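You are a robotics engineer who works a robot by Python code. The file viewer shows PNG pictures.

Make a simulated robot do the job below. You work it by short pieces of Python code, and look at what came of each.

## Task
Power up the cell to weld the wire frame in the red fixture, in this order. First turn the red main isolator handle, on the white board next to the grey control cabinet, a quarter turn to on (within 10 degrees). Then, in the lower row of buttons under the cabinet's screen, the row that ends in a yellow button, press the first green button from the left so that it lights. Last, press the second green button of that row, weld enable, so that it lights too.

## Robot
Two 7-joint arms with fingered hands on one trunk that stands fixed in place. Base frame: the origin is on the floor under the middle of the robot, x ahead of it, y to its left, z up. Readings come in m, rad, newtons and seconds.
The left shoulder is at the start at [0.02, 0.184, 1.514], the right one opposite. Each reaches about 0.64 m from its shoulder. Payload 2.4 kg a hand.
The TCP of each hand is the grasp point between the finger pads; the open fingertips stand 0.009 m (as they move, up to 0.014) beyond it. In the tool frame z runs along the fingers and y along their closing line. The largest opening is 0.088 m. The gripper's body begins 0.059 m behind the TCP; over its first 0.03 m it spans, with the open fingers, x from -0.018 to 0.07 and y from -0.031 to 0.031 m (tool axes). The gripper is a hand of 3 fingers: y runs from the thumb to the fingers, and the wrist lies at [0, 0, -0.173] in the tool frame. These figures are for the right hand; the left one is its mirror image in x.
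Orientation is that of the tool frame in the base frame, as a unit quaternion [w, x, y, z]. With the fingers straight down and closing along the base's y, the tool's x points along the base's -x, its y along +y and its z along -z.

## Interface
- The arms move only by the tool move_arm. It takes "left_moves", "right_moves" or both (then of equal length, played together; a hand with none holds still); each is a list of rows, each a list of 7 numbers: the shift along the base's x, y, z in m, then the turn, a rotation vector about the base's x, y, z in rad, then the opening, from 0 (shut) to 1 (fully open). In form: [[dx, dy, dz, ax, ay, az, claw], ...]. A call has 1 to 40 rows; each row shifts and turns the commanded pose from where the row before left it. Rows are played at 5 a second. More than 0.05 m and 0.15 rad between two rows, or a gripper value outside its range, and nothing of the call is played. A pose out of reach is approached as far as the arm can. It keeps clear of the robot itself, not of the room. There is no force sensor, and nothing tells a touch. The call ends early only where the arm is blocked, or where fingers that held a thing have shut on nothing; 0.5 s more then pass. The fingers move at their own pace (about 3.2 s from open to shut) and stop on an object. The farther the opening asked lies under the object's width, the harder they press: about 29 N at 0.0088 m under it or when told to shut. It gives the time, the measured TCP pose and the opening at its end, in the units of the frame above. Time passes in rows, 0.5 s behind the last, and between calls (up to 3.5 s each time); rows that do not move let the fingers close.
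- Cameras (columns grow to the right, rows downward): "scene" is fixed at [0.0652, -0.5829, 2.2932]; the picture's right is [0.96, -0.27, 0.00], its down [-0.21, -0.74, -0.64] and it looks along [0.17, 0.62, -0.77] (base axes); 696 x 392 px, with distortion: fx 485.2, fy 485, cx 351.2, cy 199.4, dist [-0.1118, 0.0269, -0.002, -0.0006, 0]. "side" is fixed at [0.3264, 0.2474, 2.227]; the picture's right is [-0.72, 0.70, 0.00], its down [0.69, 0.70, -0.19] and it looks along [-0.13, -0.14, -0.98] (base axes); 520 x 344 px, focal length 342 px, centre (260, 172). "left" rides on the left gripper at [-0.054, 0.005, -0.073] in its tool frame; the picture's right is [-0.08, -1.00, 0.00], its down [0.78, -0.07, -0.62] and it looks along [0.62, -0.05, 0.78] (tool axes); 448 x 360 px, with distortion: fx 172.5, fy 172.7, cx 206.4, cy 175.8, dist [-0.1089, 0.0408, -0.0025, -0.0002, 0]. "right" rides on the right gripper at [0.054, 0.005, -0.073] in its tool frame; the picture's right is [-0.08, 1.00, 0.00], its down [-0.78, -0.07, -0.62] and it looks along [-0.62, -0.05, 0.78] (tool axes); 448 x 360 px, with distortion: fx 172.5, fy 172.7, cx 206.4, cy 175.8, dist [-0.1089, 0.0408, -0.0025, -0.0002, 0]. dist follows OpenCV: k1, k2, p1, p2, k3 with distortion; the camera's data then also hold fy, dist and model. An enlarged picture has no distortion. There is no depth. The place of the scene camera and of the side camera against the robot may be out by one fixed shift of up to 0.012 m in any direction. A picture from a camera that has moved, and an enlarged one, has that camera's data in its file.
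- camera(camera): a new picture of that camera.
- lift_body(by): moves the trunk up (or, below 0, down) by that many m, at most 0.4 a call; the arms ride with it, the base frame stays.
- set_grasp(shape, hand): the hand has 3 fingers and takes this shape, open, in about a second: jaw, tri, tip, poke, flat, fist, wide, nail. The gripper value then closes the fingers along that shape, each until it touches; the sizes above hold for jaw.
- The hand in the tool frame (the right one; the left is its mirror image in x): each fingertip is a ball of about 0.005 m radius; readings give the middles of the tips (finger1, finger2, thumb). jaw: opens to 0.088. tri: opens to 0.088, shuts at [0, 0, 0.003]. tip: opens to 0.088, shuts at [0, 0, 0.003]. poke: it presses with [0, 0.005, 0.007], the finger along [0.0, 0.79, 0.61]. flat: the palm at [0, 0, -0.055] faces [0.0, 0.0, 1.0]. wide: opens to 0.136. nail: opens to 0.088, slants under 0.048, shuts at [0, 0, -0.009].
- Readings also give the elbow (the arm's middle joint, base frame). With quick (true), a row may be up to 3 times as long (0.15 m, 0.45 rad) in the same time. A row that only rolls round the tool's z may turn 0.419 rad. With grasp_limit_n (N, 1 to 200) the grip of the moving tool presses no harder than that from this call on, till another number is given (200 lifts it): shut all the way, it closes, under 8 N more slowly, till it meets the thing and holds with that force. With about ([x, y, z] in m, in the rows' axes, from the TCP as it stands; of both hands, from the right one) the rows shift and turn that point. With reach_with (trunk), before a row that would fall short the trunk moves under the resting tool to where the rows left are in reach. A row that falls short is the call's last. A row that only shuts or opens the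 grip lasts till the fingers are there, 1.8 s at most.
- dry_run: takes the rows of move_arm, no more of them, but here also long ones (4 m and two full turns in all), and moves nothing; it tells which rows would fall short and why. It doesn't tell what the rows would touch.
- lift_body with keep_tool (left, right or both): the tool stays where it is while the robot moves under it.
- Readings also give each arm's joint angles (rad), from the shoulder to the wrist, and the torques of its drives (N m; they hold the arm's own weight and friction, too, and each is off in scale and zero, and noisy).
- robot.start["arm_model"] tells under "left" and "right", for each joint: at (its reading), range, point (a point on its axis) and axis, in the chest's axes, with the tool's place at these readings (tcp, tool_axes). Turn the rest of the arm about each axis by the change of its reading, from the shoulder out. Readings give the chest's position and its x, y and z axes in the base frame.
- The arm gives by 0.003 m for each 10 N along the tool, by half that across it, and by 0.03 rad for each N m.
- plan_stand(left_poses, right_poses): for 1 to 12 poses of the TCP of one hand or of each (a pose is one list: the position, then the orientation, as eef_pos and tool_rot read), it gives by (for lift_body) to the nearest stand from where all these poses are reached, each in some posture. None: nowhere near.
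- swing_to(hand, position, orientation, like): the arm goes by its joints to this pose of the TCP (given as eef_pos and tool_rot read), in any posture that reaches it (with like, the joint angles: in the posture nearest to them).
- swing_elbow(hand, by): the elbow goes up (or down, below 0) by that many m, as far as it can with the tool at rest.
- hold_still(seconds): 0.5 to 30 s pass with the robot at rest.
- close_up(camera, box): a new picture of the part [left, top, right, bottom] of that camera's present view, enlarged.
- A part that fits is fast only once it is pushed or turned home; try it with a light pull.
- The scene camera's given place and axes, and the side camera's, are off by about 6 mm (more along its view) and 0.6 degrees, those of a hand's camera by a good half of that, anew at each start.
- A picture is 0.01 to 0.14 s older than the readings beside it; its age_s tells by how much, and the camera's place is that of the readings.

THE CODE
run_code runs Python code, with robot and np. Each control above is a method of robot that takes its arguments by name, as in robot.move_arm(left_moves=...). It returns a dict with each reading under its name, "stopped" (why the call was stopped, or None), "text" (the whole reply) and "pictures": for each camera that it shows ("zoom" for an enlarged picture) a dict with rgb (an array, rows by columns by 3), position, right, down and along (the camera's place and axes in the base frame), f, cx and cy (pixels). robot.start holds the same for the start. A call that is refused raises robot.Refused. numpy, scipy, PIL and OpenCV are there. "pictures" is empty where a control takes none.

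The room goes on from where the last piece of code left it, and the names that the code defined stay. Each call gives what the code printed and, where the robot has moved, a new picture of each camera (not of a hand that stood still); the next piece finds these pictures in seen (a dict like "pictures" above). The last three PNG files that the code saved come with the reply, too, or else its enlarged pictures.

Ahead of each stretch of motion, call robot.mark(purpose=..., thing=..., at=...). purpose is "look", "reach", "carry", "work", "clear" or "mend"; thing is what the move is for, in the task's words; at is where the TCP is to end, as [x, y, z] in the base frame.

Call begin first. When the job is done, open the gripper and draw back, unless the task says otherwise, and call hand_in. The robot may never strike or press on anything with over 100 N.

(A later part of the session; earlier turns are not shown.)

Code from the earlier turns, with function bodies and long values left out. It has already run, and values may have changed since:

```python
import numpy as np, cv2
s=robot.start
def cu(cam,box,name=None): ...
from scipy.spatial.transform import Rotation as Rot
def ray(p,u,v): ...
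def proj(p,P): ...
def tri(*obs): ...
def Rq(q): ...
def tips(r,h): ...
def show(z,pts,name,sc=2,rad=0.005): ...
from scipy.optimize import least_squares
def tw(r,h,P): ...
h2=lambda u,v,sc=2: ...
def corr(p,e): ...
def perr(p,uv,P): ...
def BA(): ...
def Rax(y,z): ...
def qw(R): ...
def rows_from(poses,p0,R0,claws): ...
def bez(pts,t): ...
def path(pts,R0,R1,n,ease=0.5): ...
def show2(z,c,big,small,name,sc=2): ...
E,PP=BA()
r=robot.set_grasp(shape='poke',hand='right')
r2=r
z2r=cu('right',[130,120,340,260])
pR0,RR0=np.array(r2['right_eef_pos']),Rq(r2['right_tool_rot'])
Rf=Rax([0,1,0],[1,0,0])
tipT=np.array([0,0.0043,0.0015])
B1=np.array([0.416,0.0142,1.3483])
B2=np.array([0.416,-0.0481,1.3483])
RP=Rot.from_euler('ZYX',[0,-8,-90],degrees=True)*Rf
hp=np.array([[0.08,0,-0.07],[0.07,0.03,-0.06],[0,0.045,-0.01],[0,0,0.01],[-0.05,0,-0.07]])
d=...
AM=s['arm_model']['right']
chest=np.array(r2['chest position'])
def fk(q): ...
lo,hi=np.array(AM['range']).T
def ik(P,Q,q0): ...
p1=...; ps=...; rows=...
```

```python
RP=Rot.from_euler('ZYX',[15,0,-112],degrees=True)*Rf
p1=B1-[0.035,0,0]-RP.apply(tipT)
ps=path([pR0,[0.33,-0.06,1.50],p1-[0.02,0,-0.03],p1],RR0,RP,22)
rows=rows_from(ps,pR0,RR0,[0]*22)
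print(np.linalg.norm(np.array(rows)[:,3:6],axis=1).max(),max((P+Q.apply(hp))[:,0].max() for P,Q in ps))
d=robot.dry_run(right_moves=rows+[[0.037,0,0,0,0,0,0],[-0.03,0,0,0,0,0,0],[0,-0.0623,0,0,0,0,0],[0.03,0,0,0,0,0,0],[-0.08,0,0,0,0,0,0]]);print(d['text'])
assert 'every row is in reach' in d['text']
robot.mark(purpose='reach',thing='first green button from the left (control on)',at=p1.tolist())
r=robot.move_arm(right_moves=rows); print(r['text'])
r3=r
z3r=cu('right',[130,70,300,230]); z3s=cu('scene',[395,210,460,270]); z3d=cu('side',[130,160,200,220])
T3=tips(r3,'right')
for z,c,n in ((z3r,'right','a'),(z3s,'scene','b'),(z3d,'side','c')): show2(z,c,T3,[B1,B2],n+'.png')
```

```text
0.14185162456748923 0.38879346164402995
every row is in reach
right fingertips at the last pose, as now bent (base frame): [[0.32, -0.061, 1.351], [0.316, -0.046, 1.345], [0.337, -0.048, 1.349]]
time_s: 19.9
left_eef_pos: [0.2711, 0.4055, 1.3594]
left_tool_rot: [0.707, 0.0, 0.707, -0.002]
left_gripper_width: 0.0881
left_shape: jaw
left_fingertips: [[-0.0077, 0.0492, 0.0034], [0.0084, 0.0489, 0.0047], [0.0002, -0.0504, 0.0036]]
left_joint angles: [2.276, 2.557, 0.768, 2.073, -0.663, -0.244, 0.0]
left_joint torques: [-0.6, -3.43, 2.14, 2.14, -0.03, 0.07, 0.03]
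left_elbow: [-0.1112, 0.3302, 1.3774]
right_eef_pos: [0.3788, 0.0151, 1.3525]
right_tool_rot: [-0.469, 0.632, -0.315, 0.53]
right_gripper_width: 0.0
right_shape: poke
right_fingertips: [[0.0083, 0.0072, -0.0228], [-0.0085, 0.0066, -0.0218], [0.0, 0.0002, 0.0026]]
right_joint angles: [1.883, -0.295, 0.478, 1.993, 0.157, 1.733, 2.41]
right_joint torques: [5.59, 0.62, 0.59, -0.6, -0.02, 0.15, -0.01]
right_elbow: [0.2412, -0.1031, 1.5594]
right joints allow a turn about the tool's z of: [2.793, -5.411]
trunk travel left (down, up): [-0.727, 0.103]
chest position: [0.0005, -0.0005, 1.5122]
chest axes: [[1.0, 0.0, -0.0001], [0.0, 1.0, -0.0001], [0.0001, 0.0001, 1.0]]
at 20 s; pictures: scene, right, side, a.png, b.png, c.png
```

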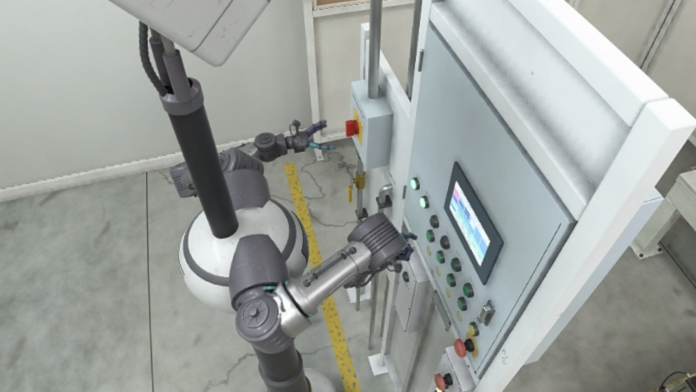

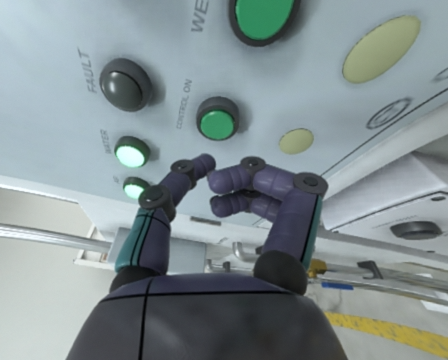

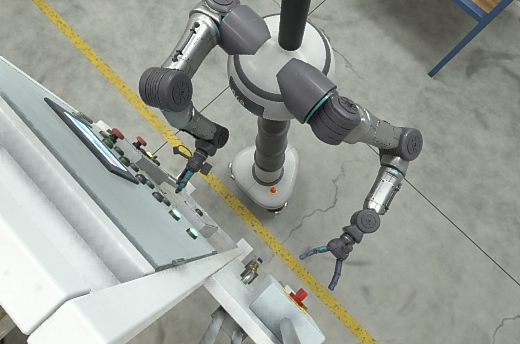

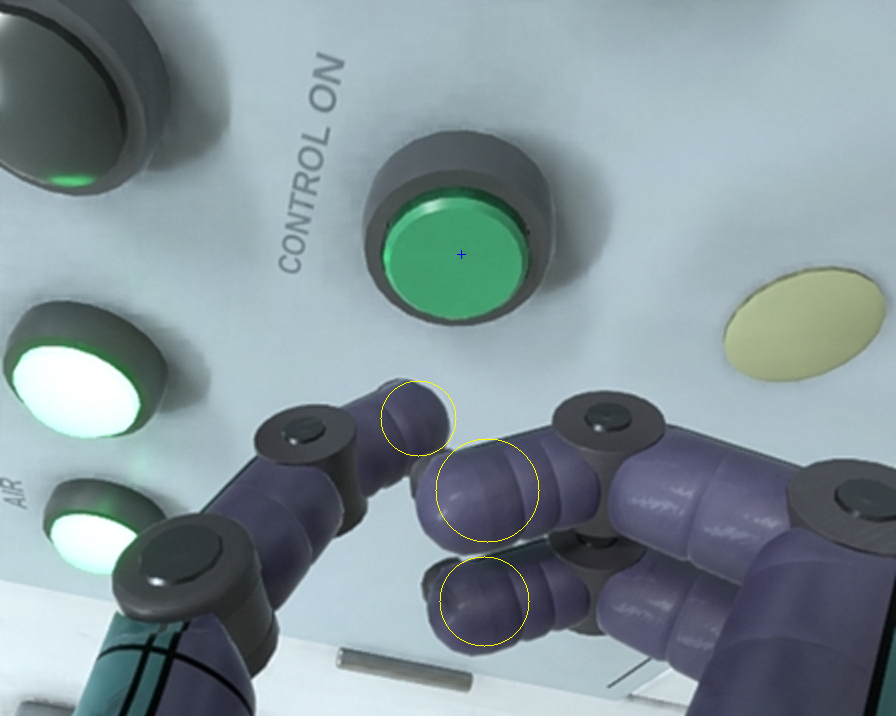

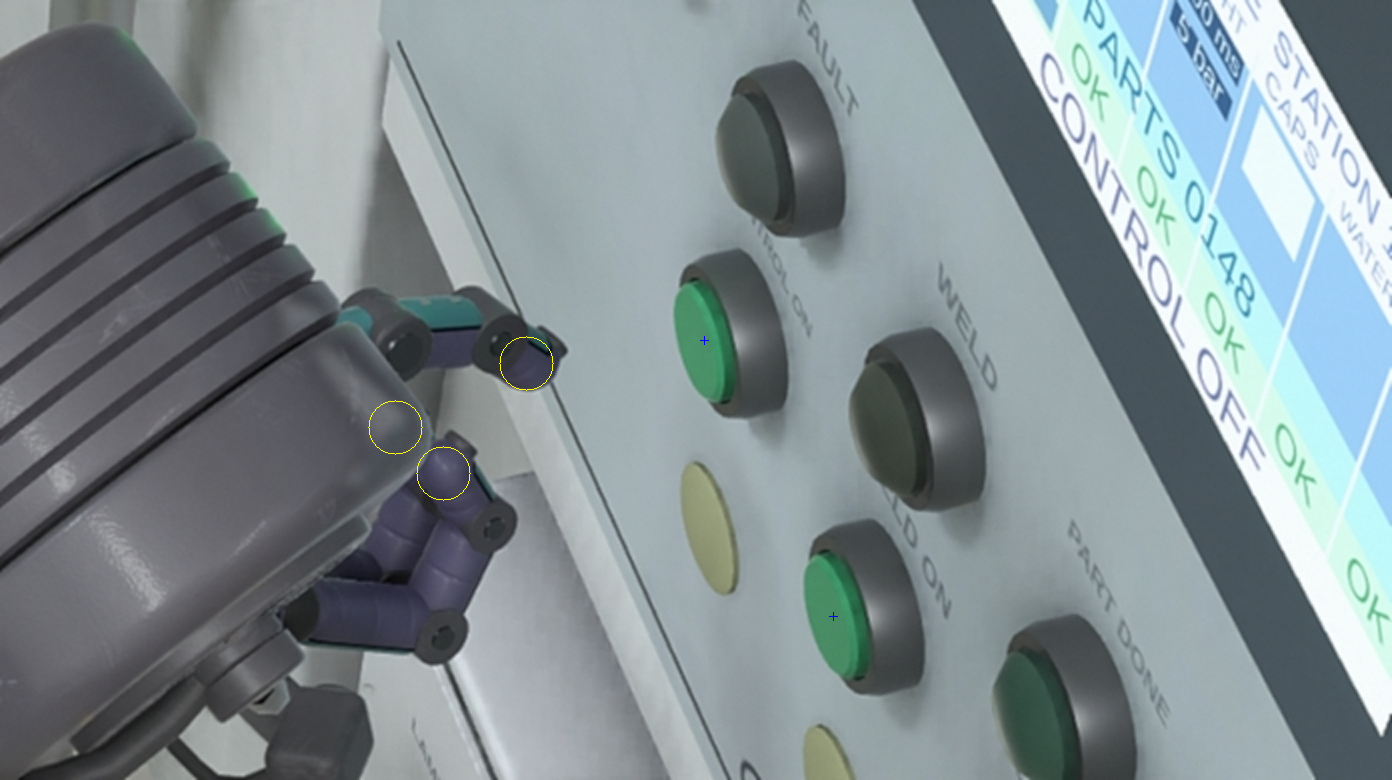

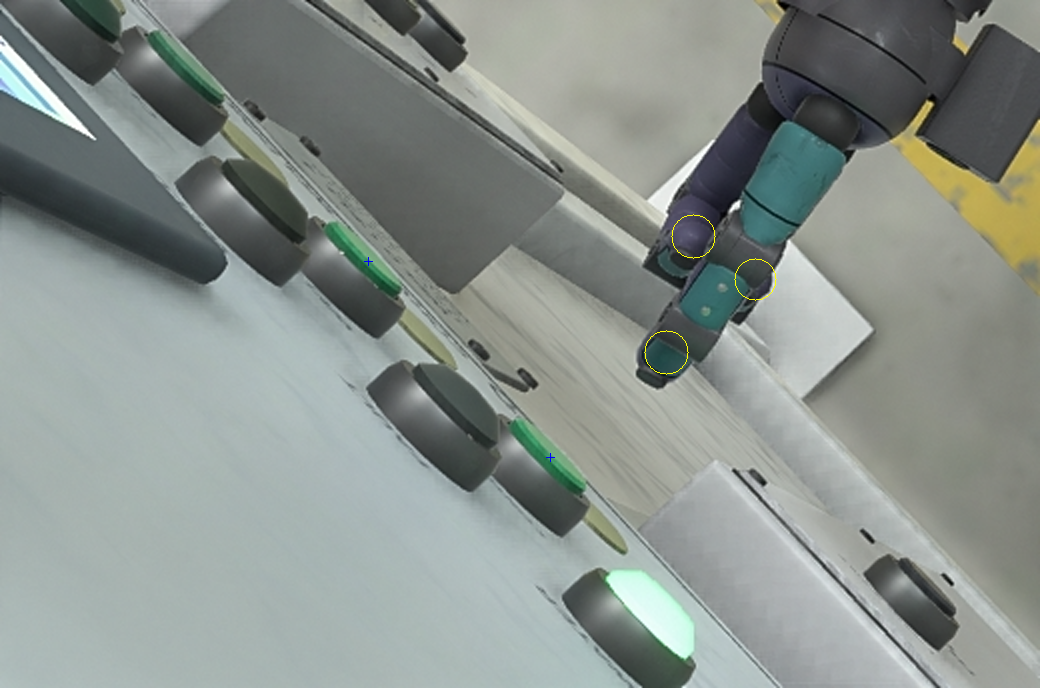

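```python
B1=np.array([0.416,0.0148,1.3488]);B2=np.array([0.416,-0.0477,1.3488])
tipT=np.array([0,0.0002,0.0026])
pp1=B1+[-0.0075+0.006,0,0]-RP.apply(tipT)
P=[pp1-[0.022,0,-0.001],pp1-[0.012,0,0],pp1-[0.006,0,0],pp1-[0.0025,0,0],pp1]
rows=rows_from([(p,RP) for p in P],p1,RP,[0]*5)
robot.mark(purpose='work',thing='first green button from the left (control on)',at=pp1.tolist())
r=robot.move_arm(right_moves=rows); print(pp1); print({k:r[k] for k in r if k.startswith('right') or k=='stopped'})
z4r=cu('right',[130,70,300,230]); z4s=cu('scene',[405,195,495,275]); z4d=cu('side',[130,160,200,220])
```

```text
[0.4119692  0.01419944 1.34898544]
{'stopped': None, 'right_eef_pos': [0.4087, 0.0166, 1.3496], 'right_tool_rot': [-0.468, 0.634, -0.315, 0.529], 'right_gripper_width': 0.0, 'right_shape': 'poke', 'right_fingertips': [[0.0083, 0.0072, -0.0228], [-0.0085, 0.0066, -0.0218], [0.0003, 0.0012, 0.0016]], 'right_joint angles': [1.82, -0.183, 0.511, 1.864, 0.044, 1.611, 2.307], 'right_joint torques': [7.38, 2.23, 0.36, -1.19, 0.25, 0.22, -0.05], 'right_elbow': [0.2477, -0.1302, 1.5496], "right joints allow a turn about the tool's z of": [2.793, -5.585]}
at 21 s; pictures: scene, right, left, side, 077_zoom.png, 078_zoom.png, 079_zoom.png
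```

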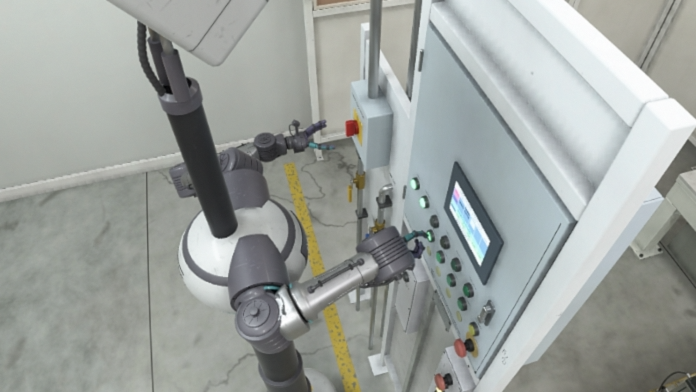

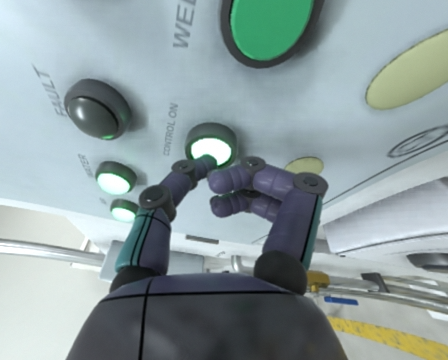

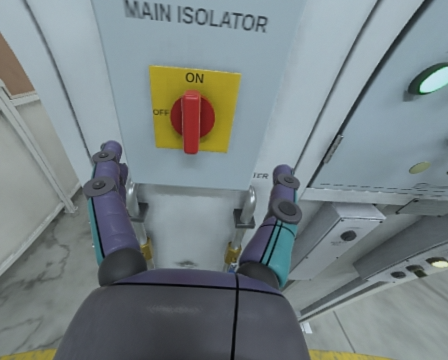

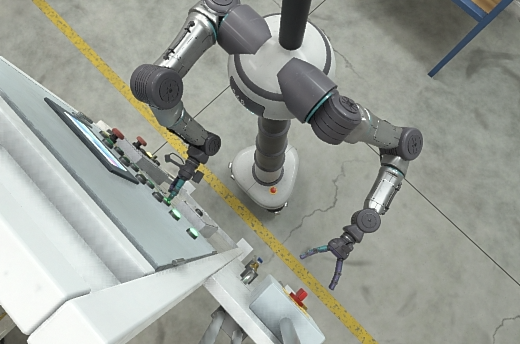

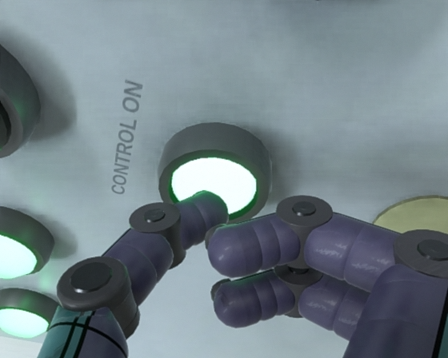

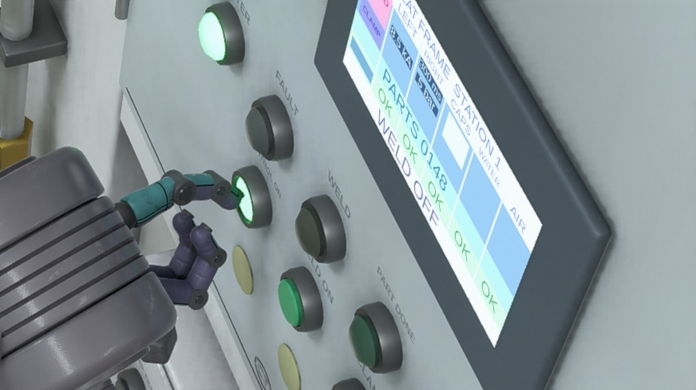

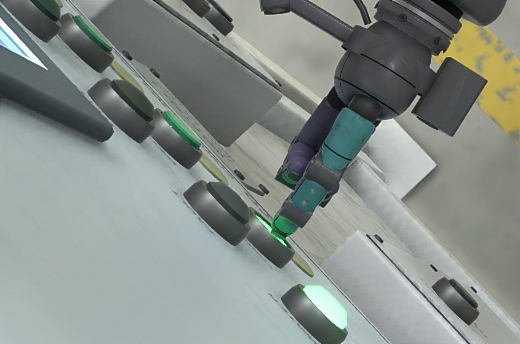

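```python
pp2=B2+[-0.0075+0.006,-0.001,0]-RP.apply(tipT)
P=[pp1-[0.010,0,0],pp1-[0.021,0.003,0],pp1-[0.028,0.016,0],pp1-[0.030,0.034,0],pp2-[0.028,-0.012,0],pp2-[0.023,-0.002,0],pp2-[0.018,0,0]]
rows=rows_from([(p,RP) for p in P],pp1,RP,[0]*7)
robot.mark(purpose='reach',thing='second green button (weld enable)',at=P[-1].tolist())
r=robot.move_arm(right_moves=rows); p2=P[-1]; print(p2); print({k:r[k] for k in r if k.startswith('right') or k=='stopped'})
z4r=cu('right',[130,70,300,230]); z4s=cu('scene',[405,195,495,275]); z4d=cu('side',[130,160,200,220])
```

```text
[ 0.3939692  -0.04930056  1.34898544]
{'stopped': None, 'right_eef_pos': [0.3939, -0.0485, 1.3495], 'right_tool_rot': [-0.469, 0.633, -0.315, 0.529], 'right_gripper_width': 0.0, 'right_shape': 'poke', 'right_fingertips': [[0.0083, 0.0072, -0.0228], [-0.0085, 0.0066, -0.0218], [-0.0007, 0.0003, 0.002]], 'right_joint angles': [1.861, -0.042, 0.374, 2.08, -0.106, 1.733, 2.393], 'right_joint torques': [5.88, 0.75, 0.64, -0.2, -0.02, 0.16, -0.07], 'right_elbow': [0.2566, -0.1628, 1.5573], "right joints allow a turn about the tool's z of": [2.618, -5.76]}
at 23 s; pictures: scene, right, left, side, 082_zoom.png, 083_zoom.png, 084_zoom.png
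```

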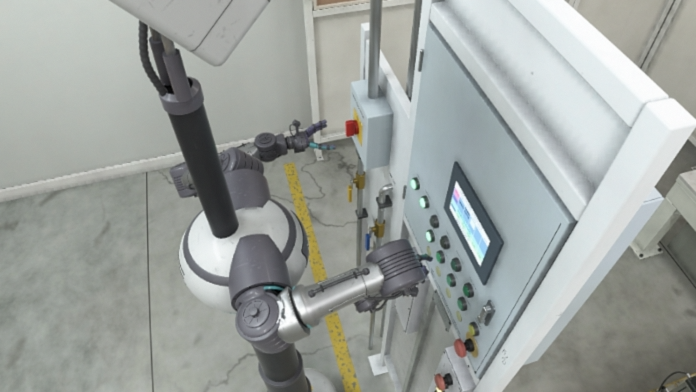

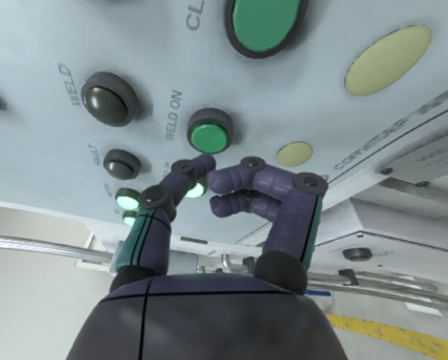

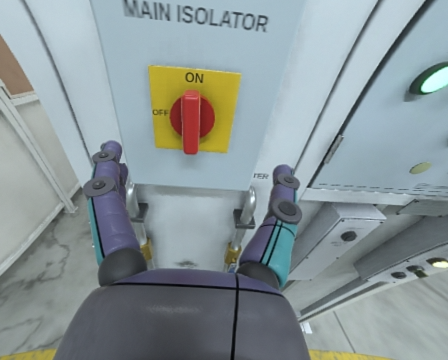

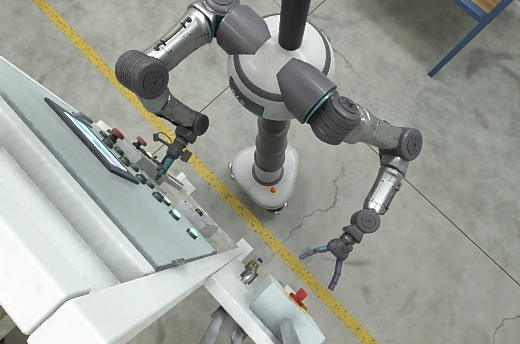

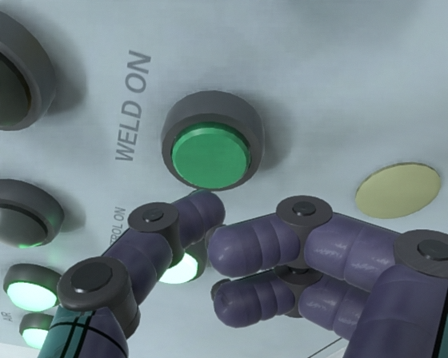

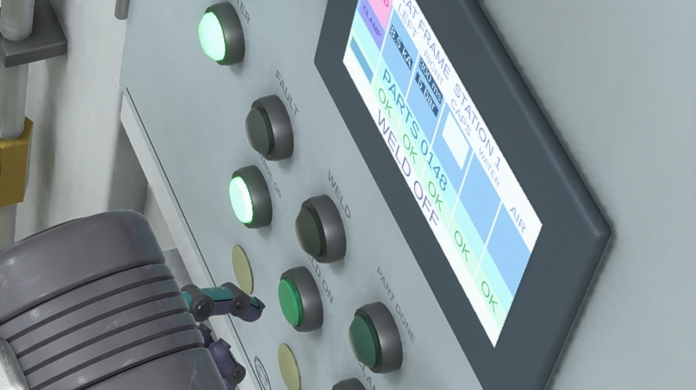

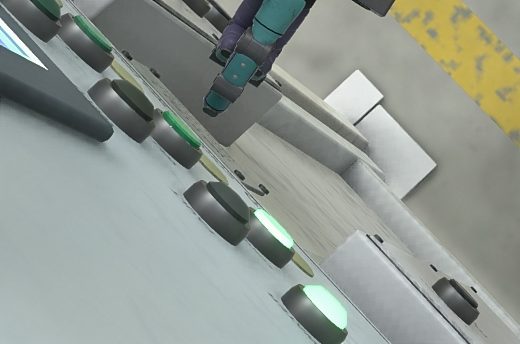

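```python
P=[pp2-[0.012,0,0],pp2-[0.006,0,0],pp2-[0.0025,0,0],pp2]
rows=rows_from([(p,RP) for p in P],p2,RP,[0]*4)
robot.mark(purpose='work',thing='second green button (weld enable)',at=pp2.tolist())
r=robot.move_arm(right_moves=rows); print(pp2); print({k:r[k] for k in r if k.startswith('right') or k=='stopped'})
z4r=cu('right',[130,70,300,230]); z4s=cu('scene',[405,195,505,310])
pe=pp2+[-0.07,-0.04,0.01]; Re=Rot.from_euler('z',8,degrees=True)*RP
ps=path([pp2,pp2-[0.045,0,0],pe],RP,Re,10)
rows_out=rows_from(ps,pp2,RP,[0,0,0,0.2,0.4,0.6,0.8,1,1,1])
print(robot.dry_run(right_moves=rows_out)['text'])
```

```text
[ 0.4119692  -0.04930056  1.34898544]
{'stopped': None, 'right_eef_pos': [0.4083, -0.0483, 1.35], 'right_tool_rot': [-0.468, 0.634, -0.315, 0.529], 'right_gripper_width': 0.0, 'right_shape': 'poke', 'right_fingertips': [[0.0083, 0.0072, -0.0228], [-0.0085, 0.0066, -0.0218], [0.0004, 0.0016, 0.0013]], 'right_joint angles': [1.868, -0.042, 0.36, 2.012, -0.108, 1.658, 2.414], 'right_joint torques': [6.48, 1.78, 0.13, -1.52, 0.33, 0.12, -0.07], 'right_elbow': [0.2545, -0.1657, 1.5608], "right joints allow a turn about the tool's z of": [2.618, -5.76]}
every row is in reach
right fingertips at the last pose, as now bent (base frame): [[0.325, -0.107, 1.356], [0.32, -0.093, 1.35], [0.344, -0.088, 1.359]]
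at 24 s; pictures: scene, right, left, side, 087_zoom.png, 088_zoom.png
```

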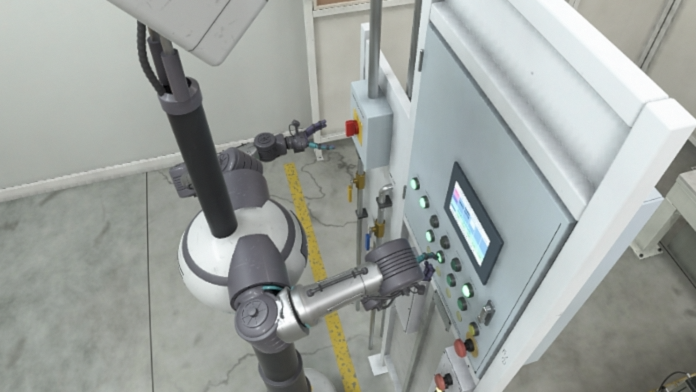

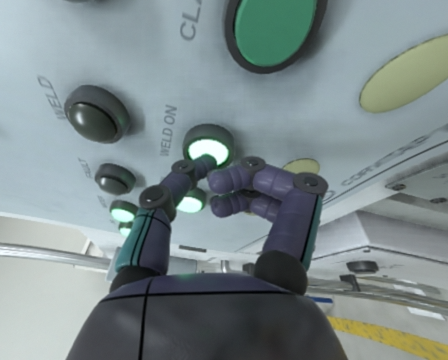

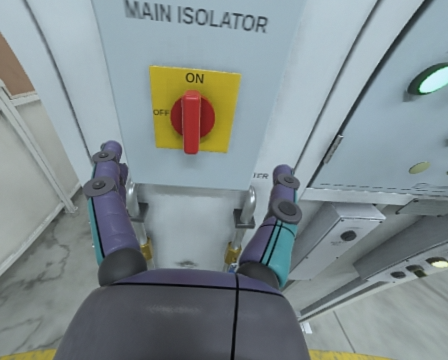

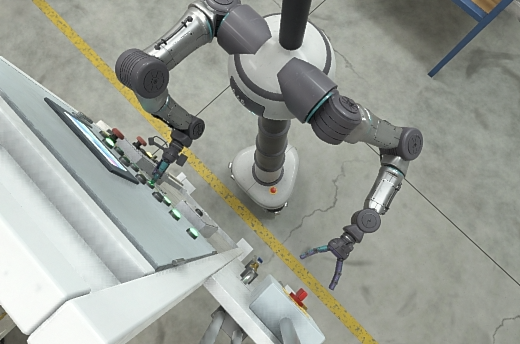

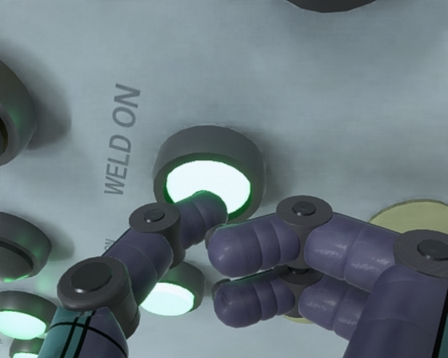

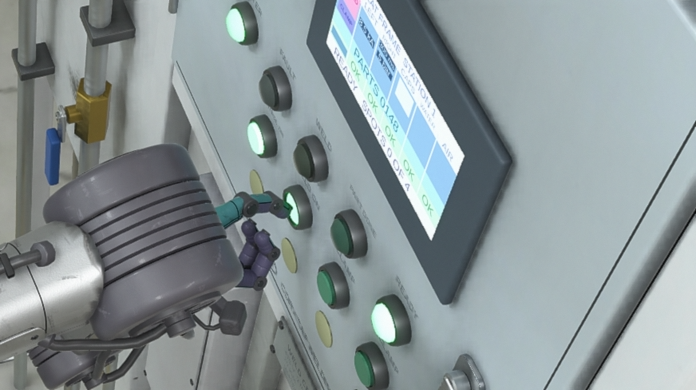

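```python
rows_out=rows_from(ps,pp2,RP,[0]*10)
robot.mark(purpose='clear',thing='second green button (weld enable)',at=pe.tolist())
r=robot.move_arm(right_moves=rows_out); print(r['stopped'],r['right_eef_pos'])
if r['stopped'] is None and r['right_eef_pos'][0]<0.36:
    r=robot.set_grasp(shape='jaw',hand='right'); print(r['text'])
z5l=cu('left',[135,55,275,195]); z5s=cu('scene',[400,170,520,365]); z5d=cu('side',[85,115,215,250])
# handle angle from its red outline, laid onto its front plane
zc_=corr(z5l,E['left'])
def onx(u,v,x):
    o,d=ray(zc_,u,v); return o+d*(x-o[0])/d[0]
a,b=onx(190,112,0.324),onx(189,256,0.324); print('handle off vertical, deg',np.degrees(np.arctan2(a[1]-b[1],a[2]-b[2])))
```

```text
None [0.3426, -0.089, 1.3615]
time_s: 27.3
left_eef_pos: [0.2704, 0.4052, 1.3576]
left_tool_rot: [0.707, 0.0, 0.707, -0.001]
left_gripper_width: 0.0881
left_shape: jaw
left_fingertips: [[-0.0077, 0.0492, 0.0034], [0.0084, 0.0489, 0.0047], [0.0002, -0.0504, 0.0036]]
left_joint angles: [2.279, 2.559, 0.766, 2.072, -0.665, -0.248, -0.003]
left_joint torques: [-0.67, -3.41, 2.24, 2.29, -0.03, 0.11, 0.05]
left_elbow: [-0.1112, 0.3302, 1.3774]
right_eef_pos: [0.3427, -0.0887, 1.3615]
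right_tool_rot: [-0.503, 0.653, -0.272, 0.496]
right_gripper_width: 0.0872
right_shape: jaw
right_fingertips: [[0.0082, 0.0476, 0.0047], [-0.0078, 0.0481, 0.0037], [0.0004, -0.048, 0.004]]
right_joint angles: [1.899, 0.091, 0.19, 2.358, -0.438, 1.897, 2.379]
right_joint torques: [5.88, 0.14, 0.33, 0.43, -0.05, 0.2, -0.06]
right_elbow: [0.2534, -0.2009, 1.5658]
trunk travel left (down, up): [-0.727, 0.103]
chest position: [-0.0002, -0.0, 1.5138]
chest axes: [[1.0, 0.0, -0.0001], [0.0, 1.0, -0.0001], [0.0001, 0.0001, 1.0]]
handle off vertical, deg 1.7888575109946576
at 27 s; pictures: scene, right, left, side, 093_zoom.png, 094_zoom.png, 095_zoom.png
```

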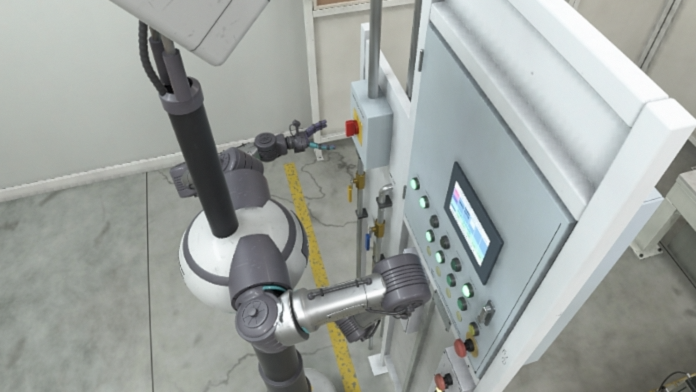

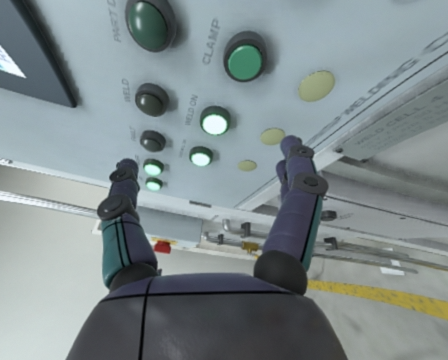

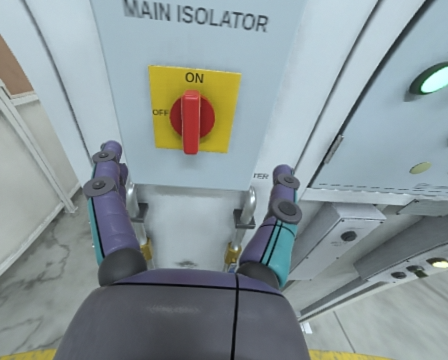

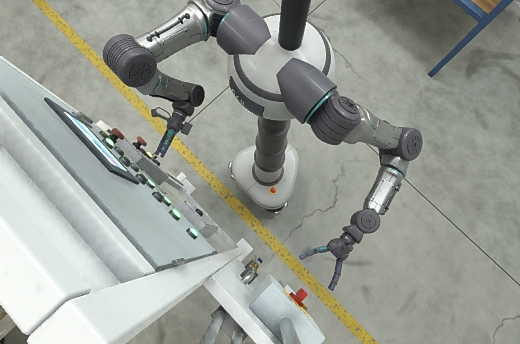

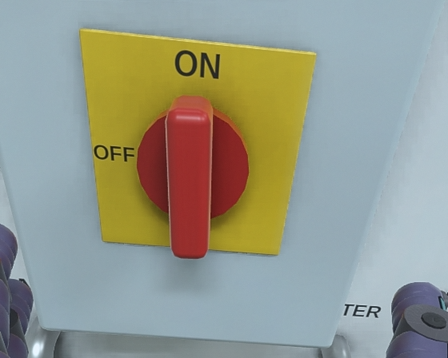

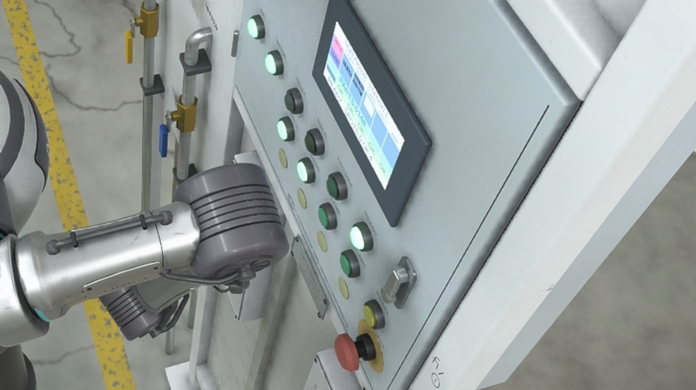

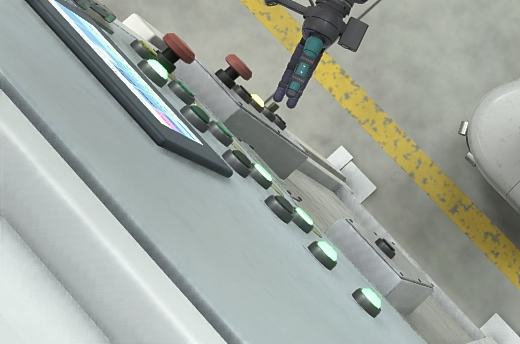

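Request:
hand_in()

```text
Handed in.
```

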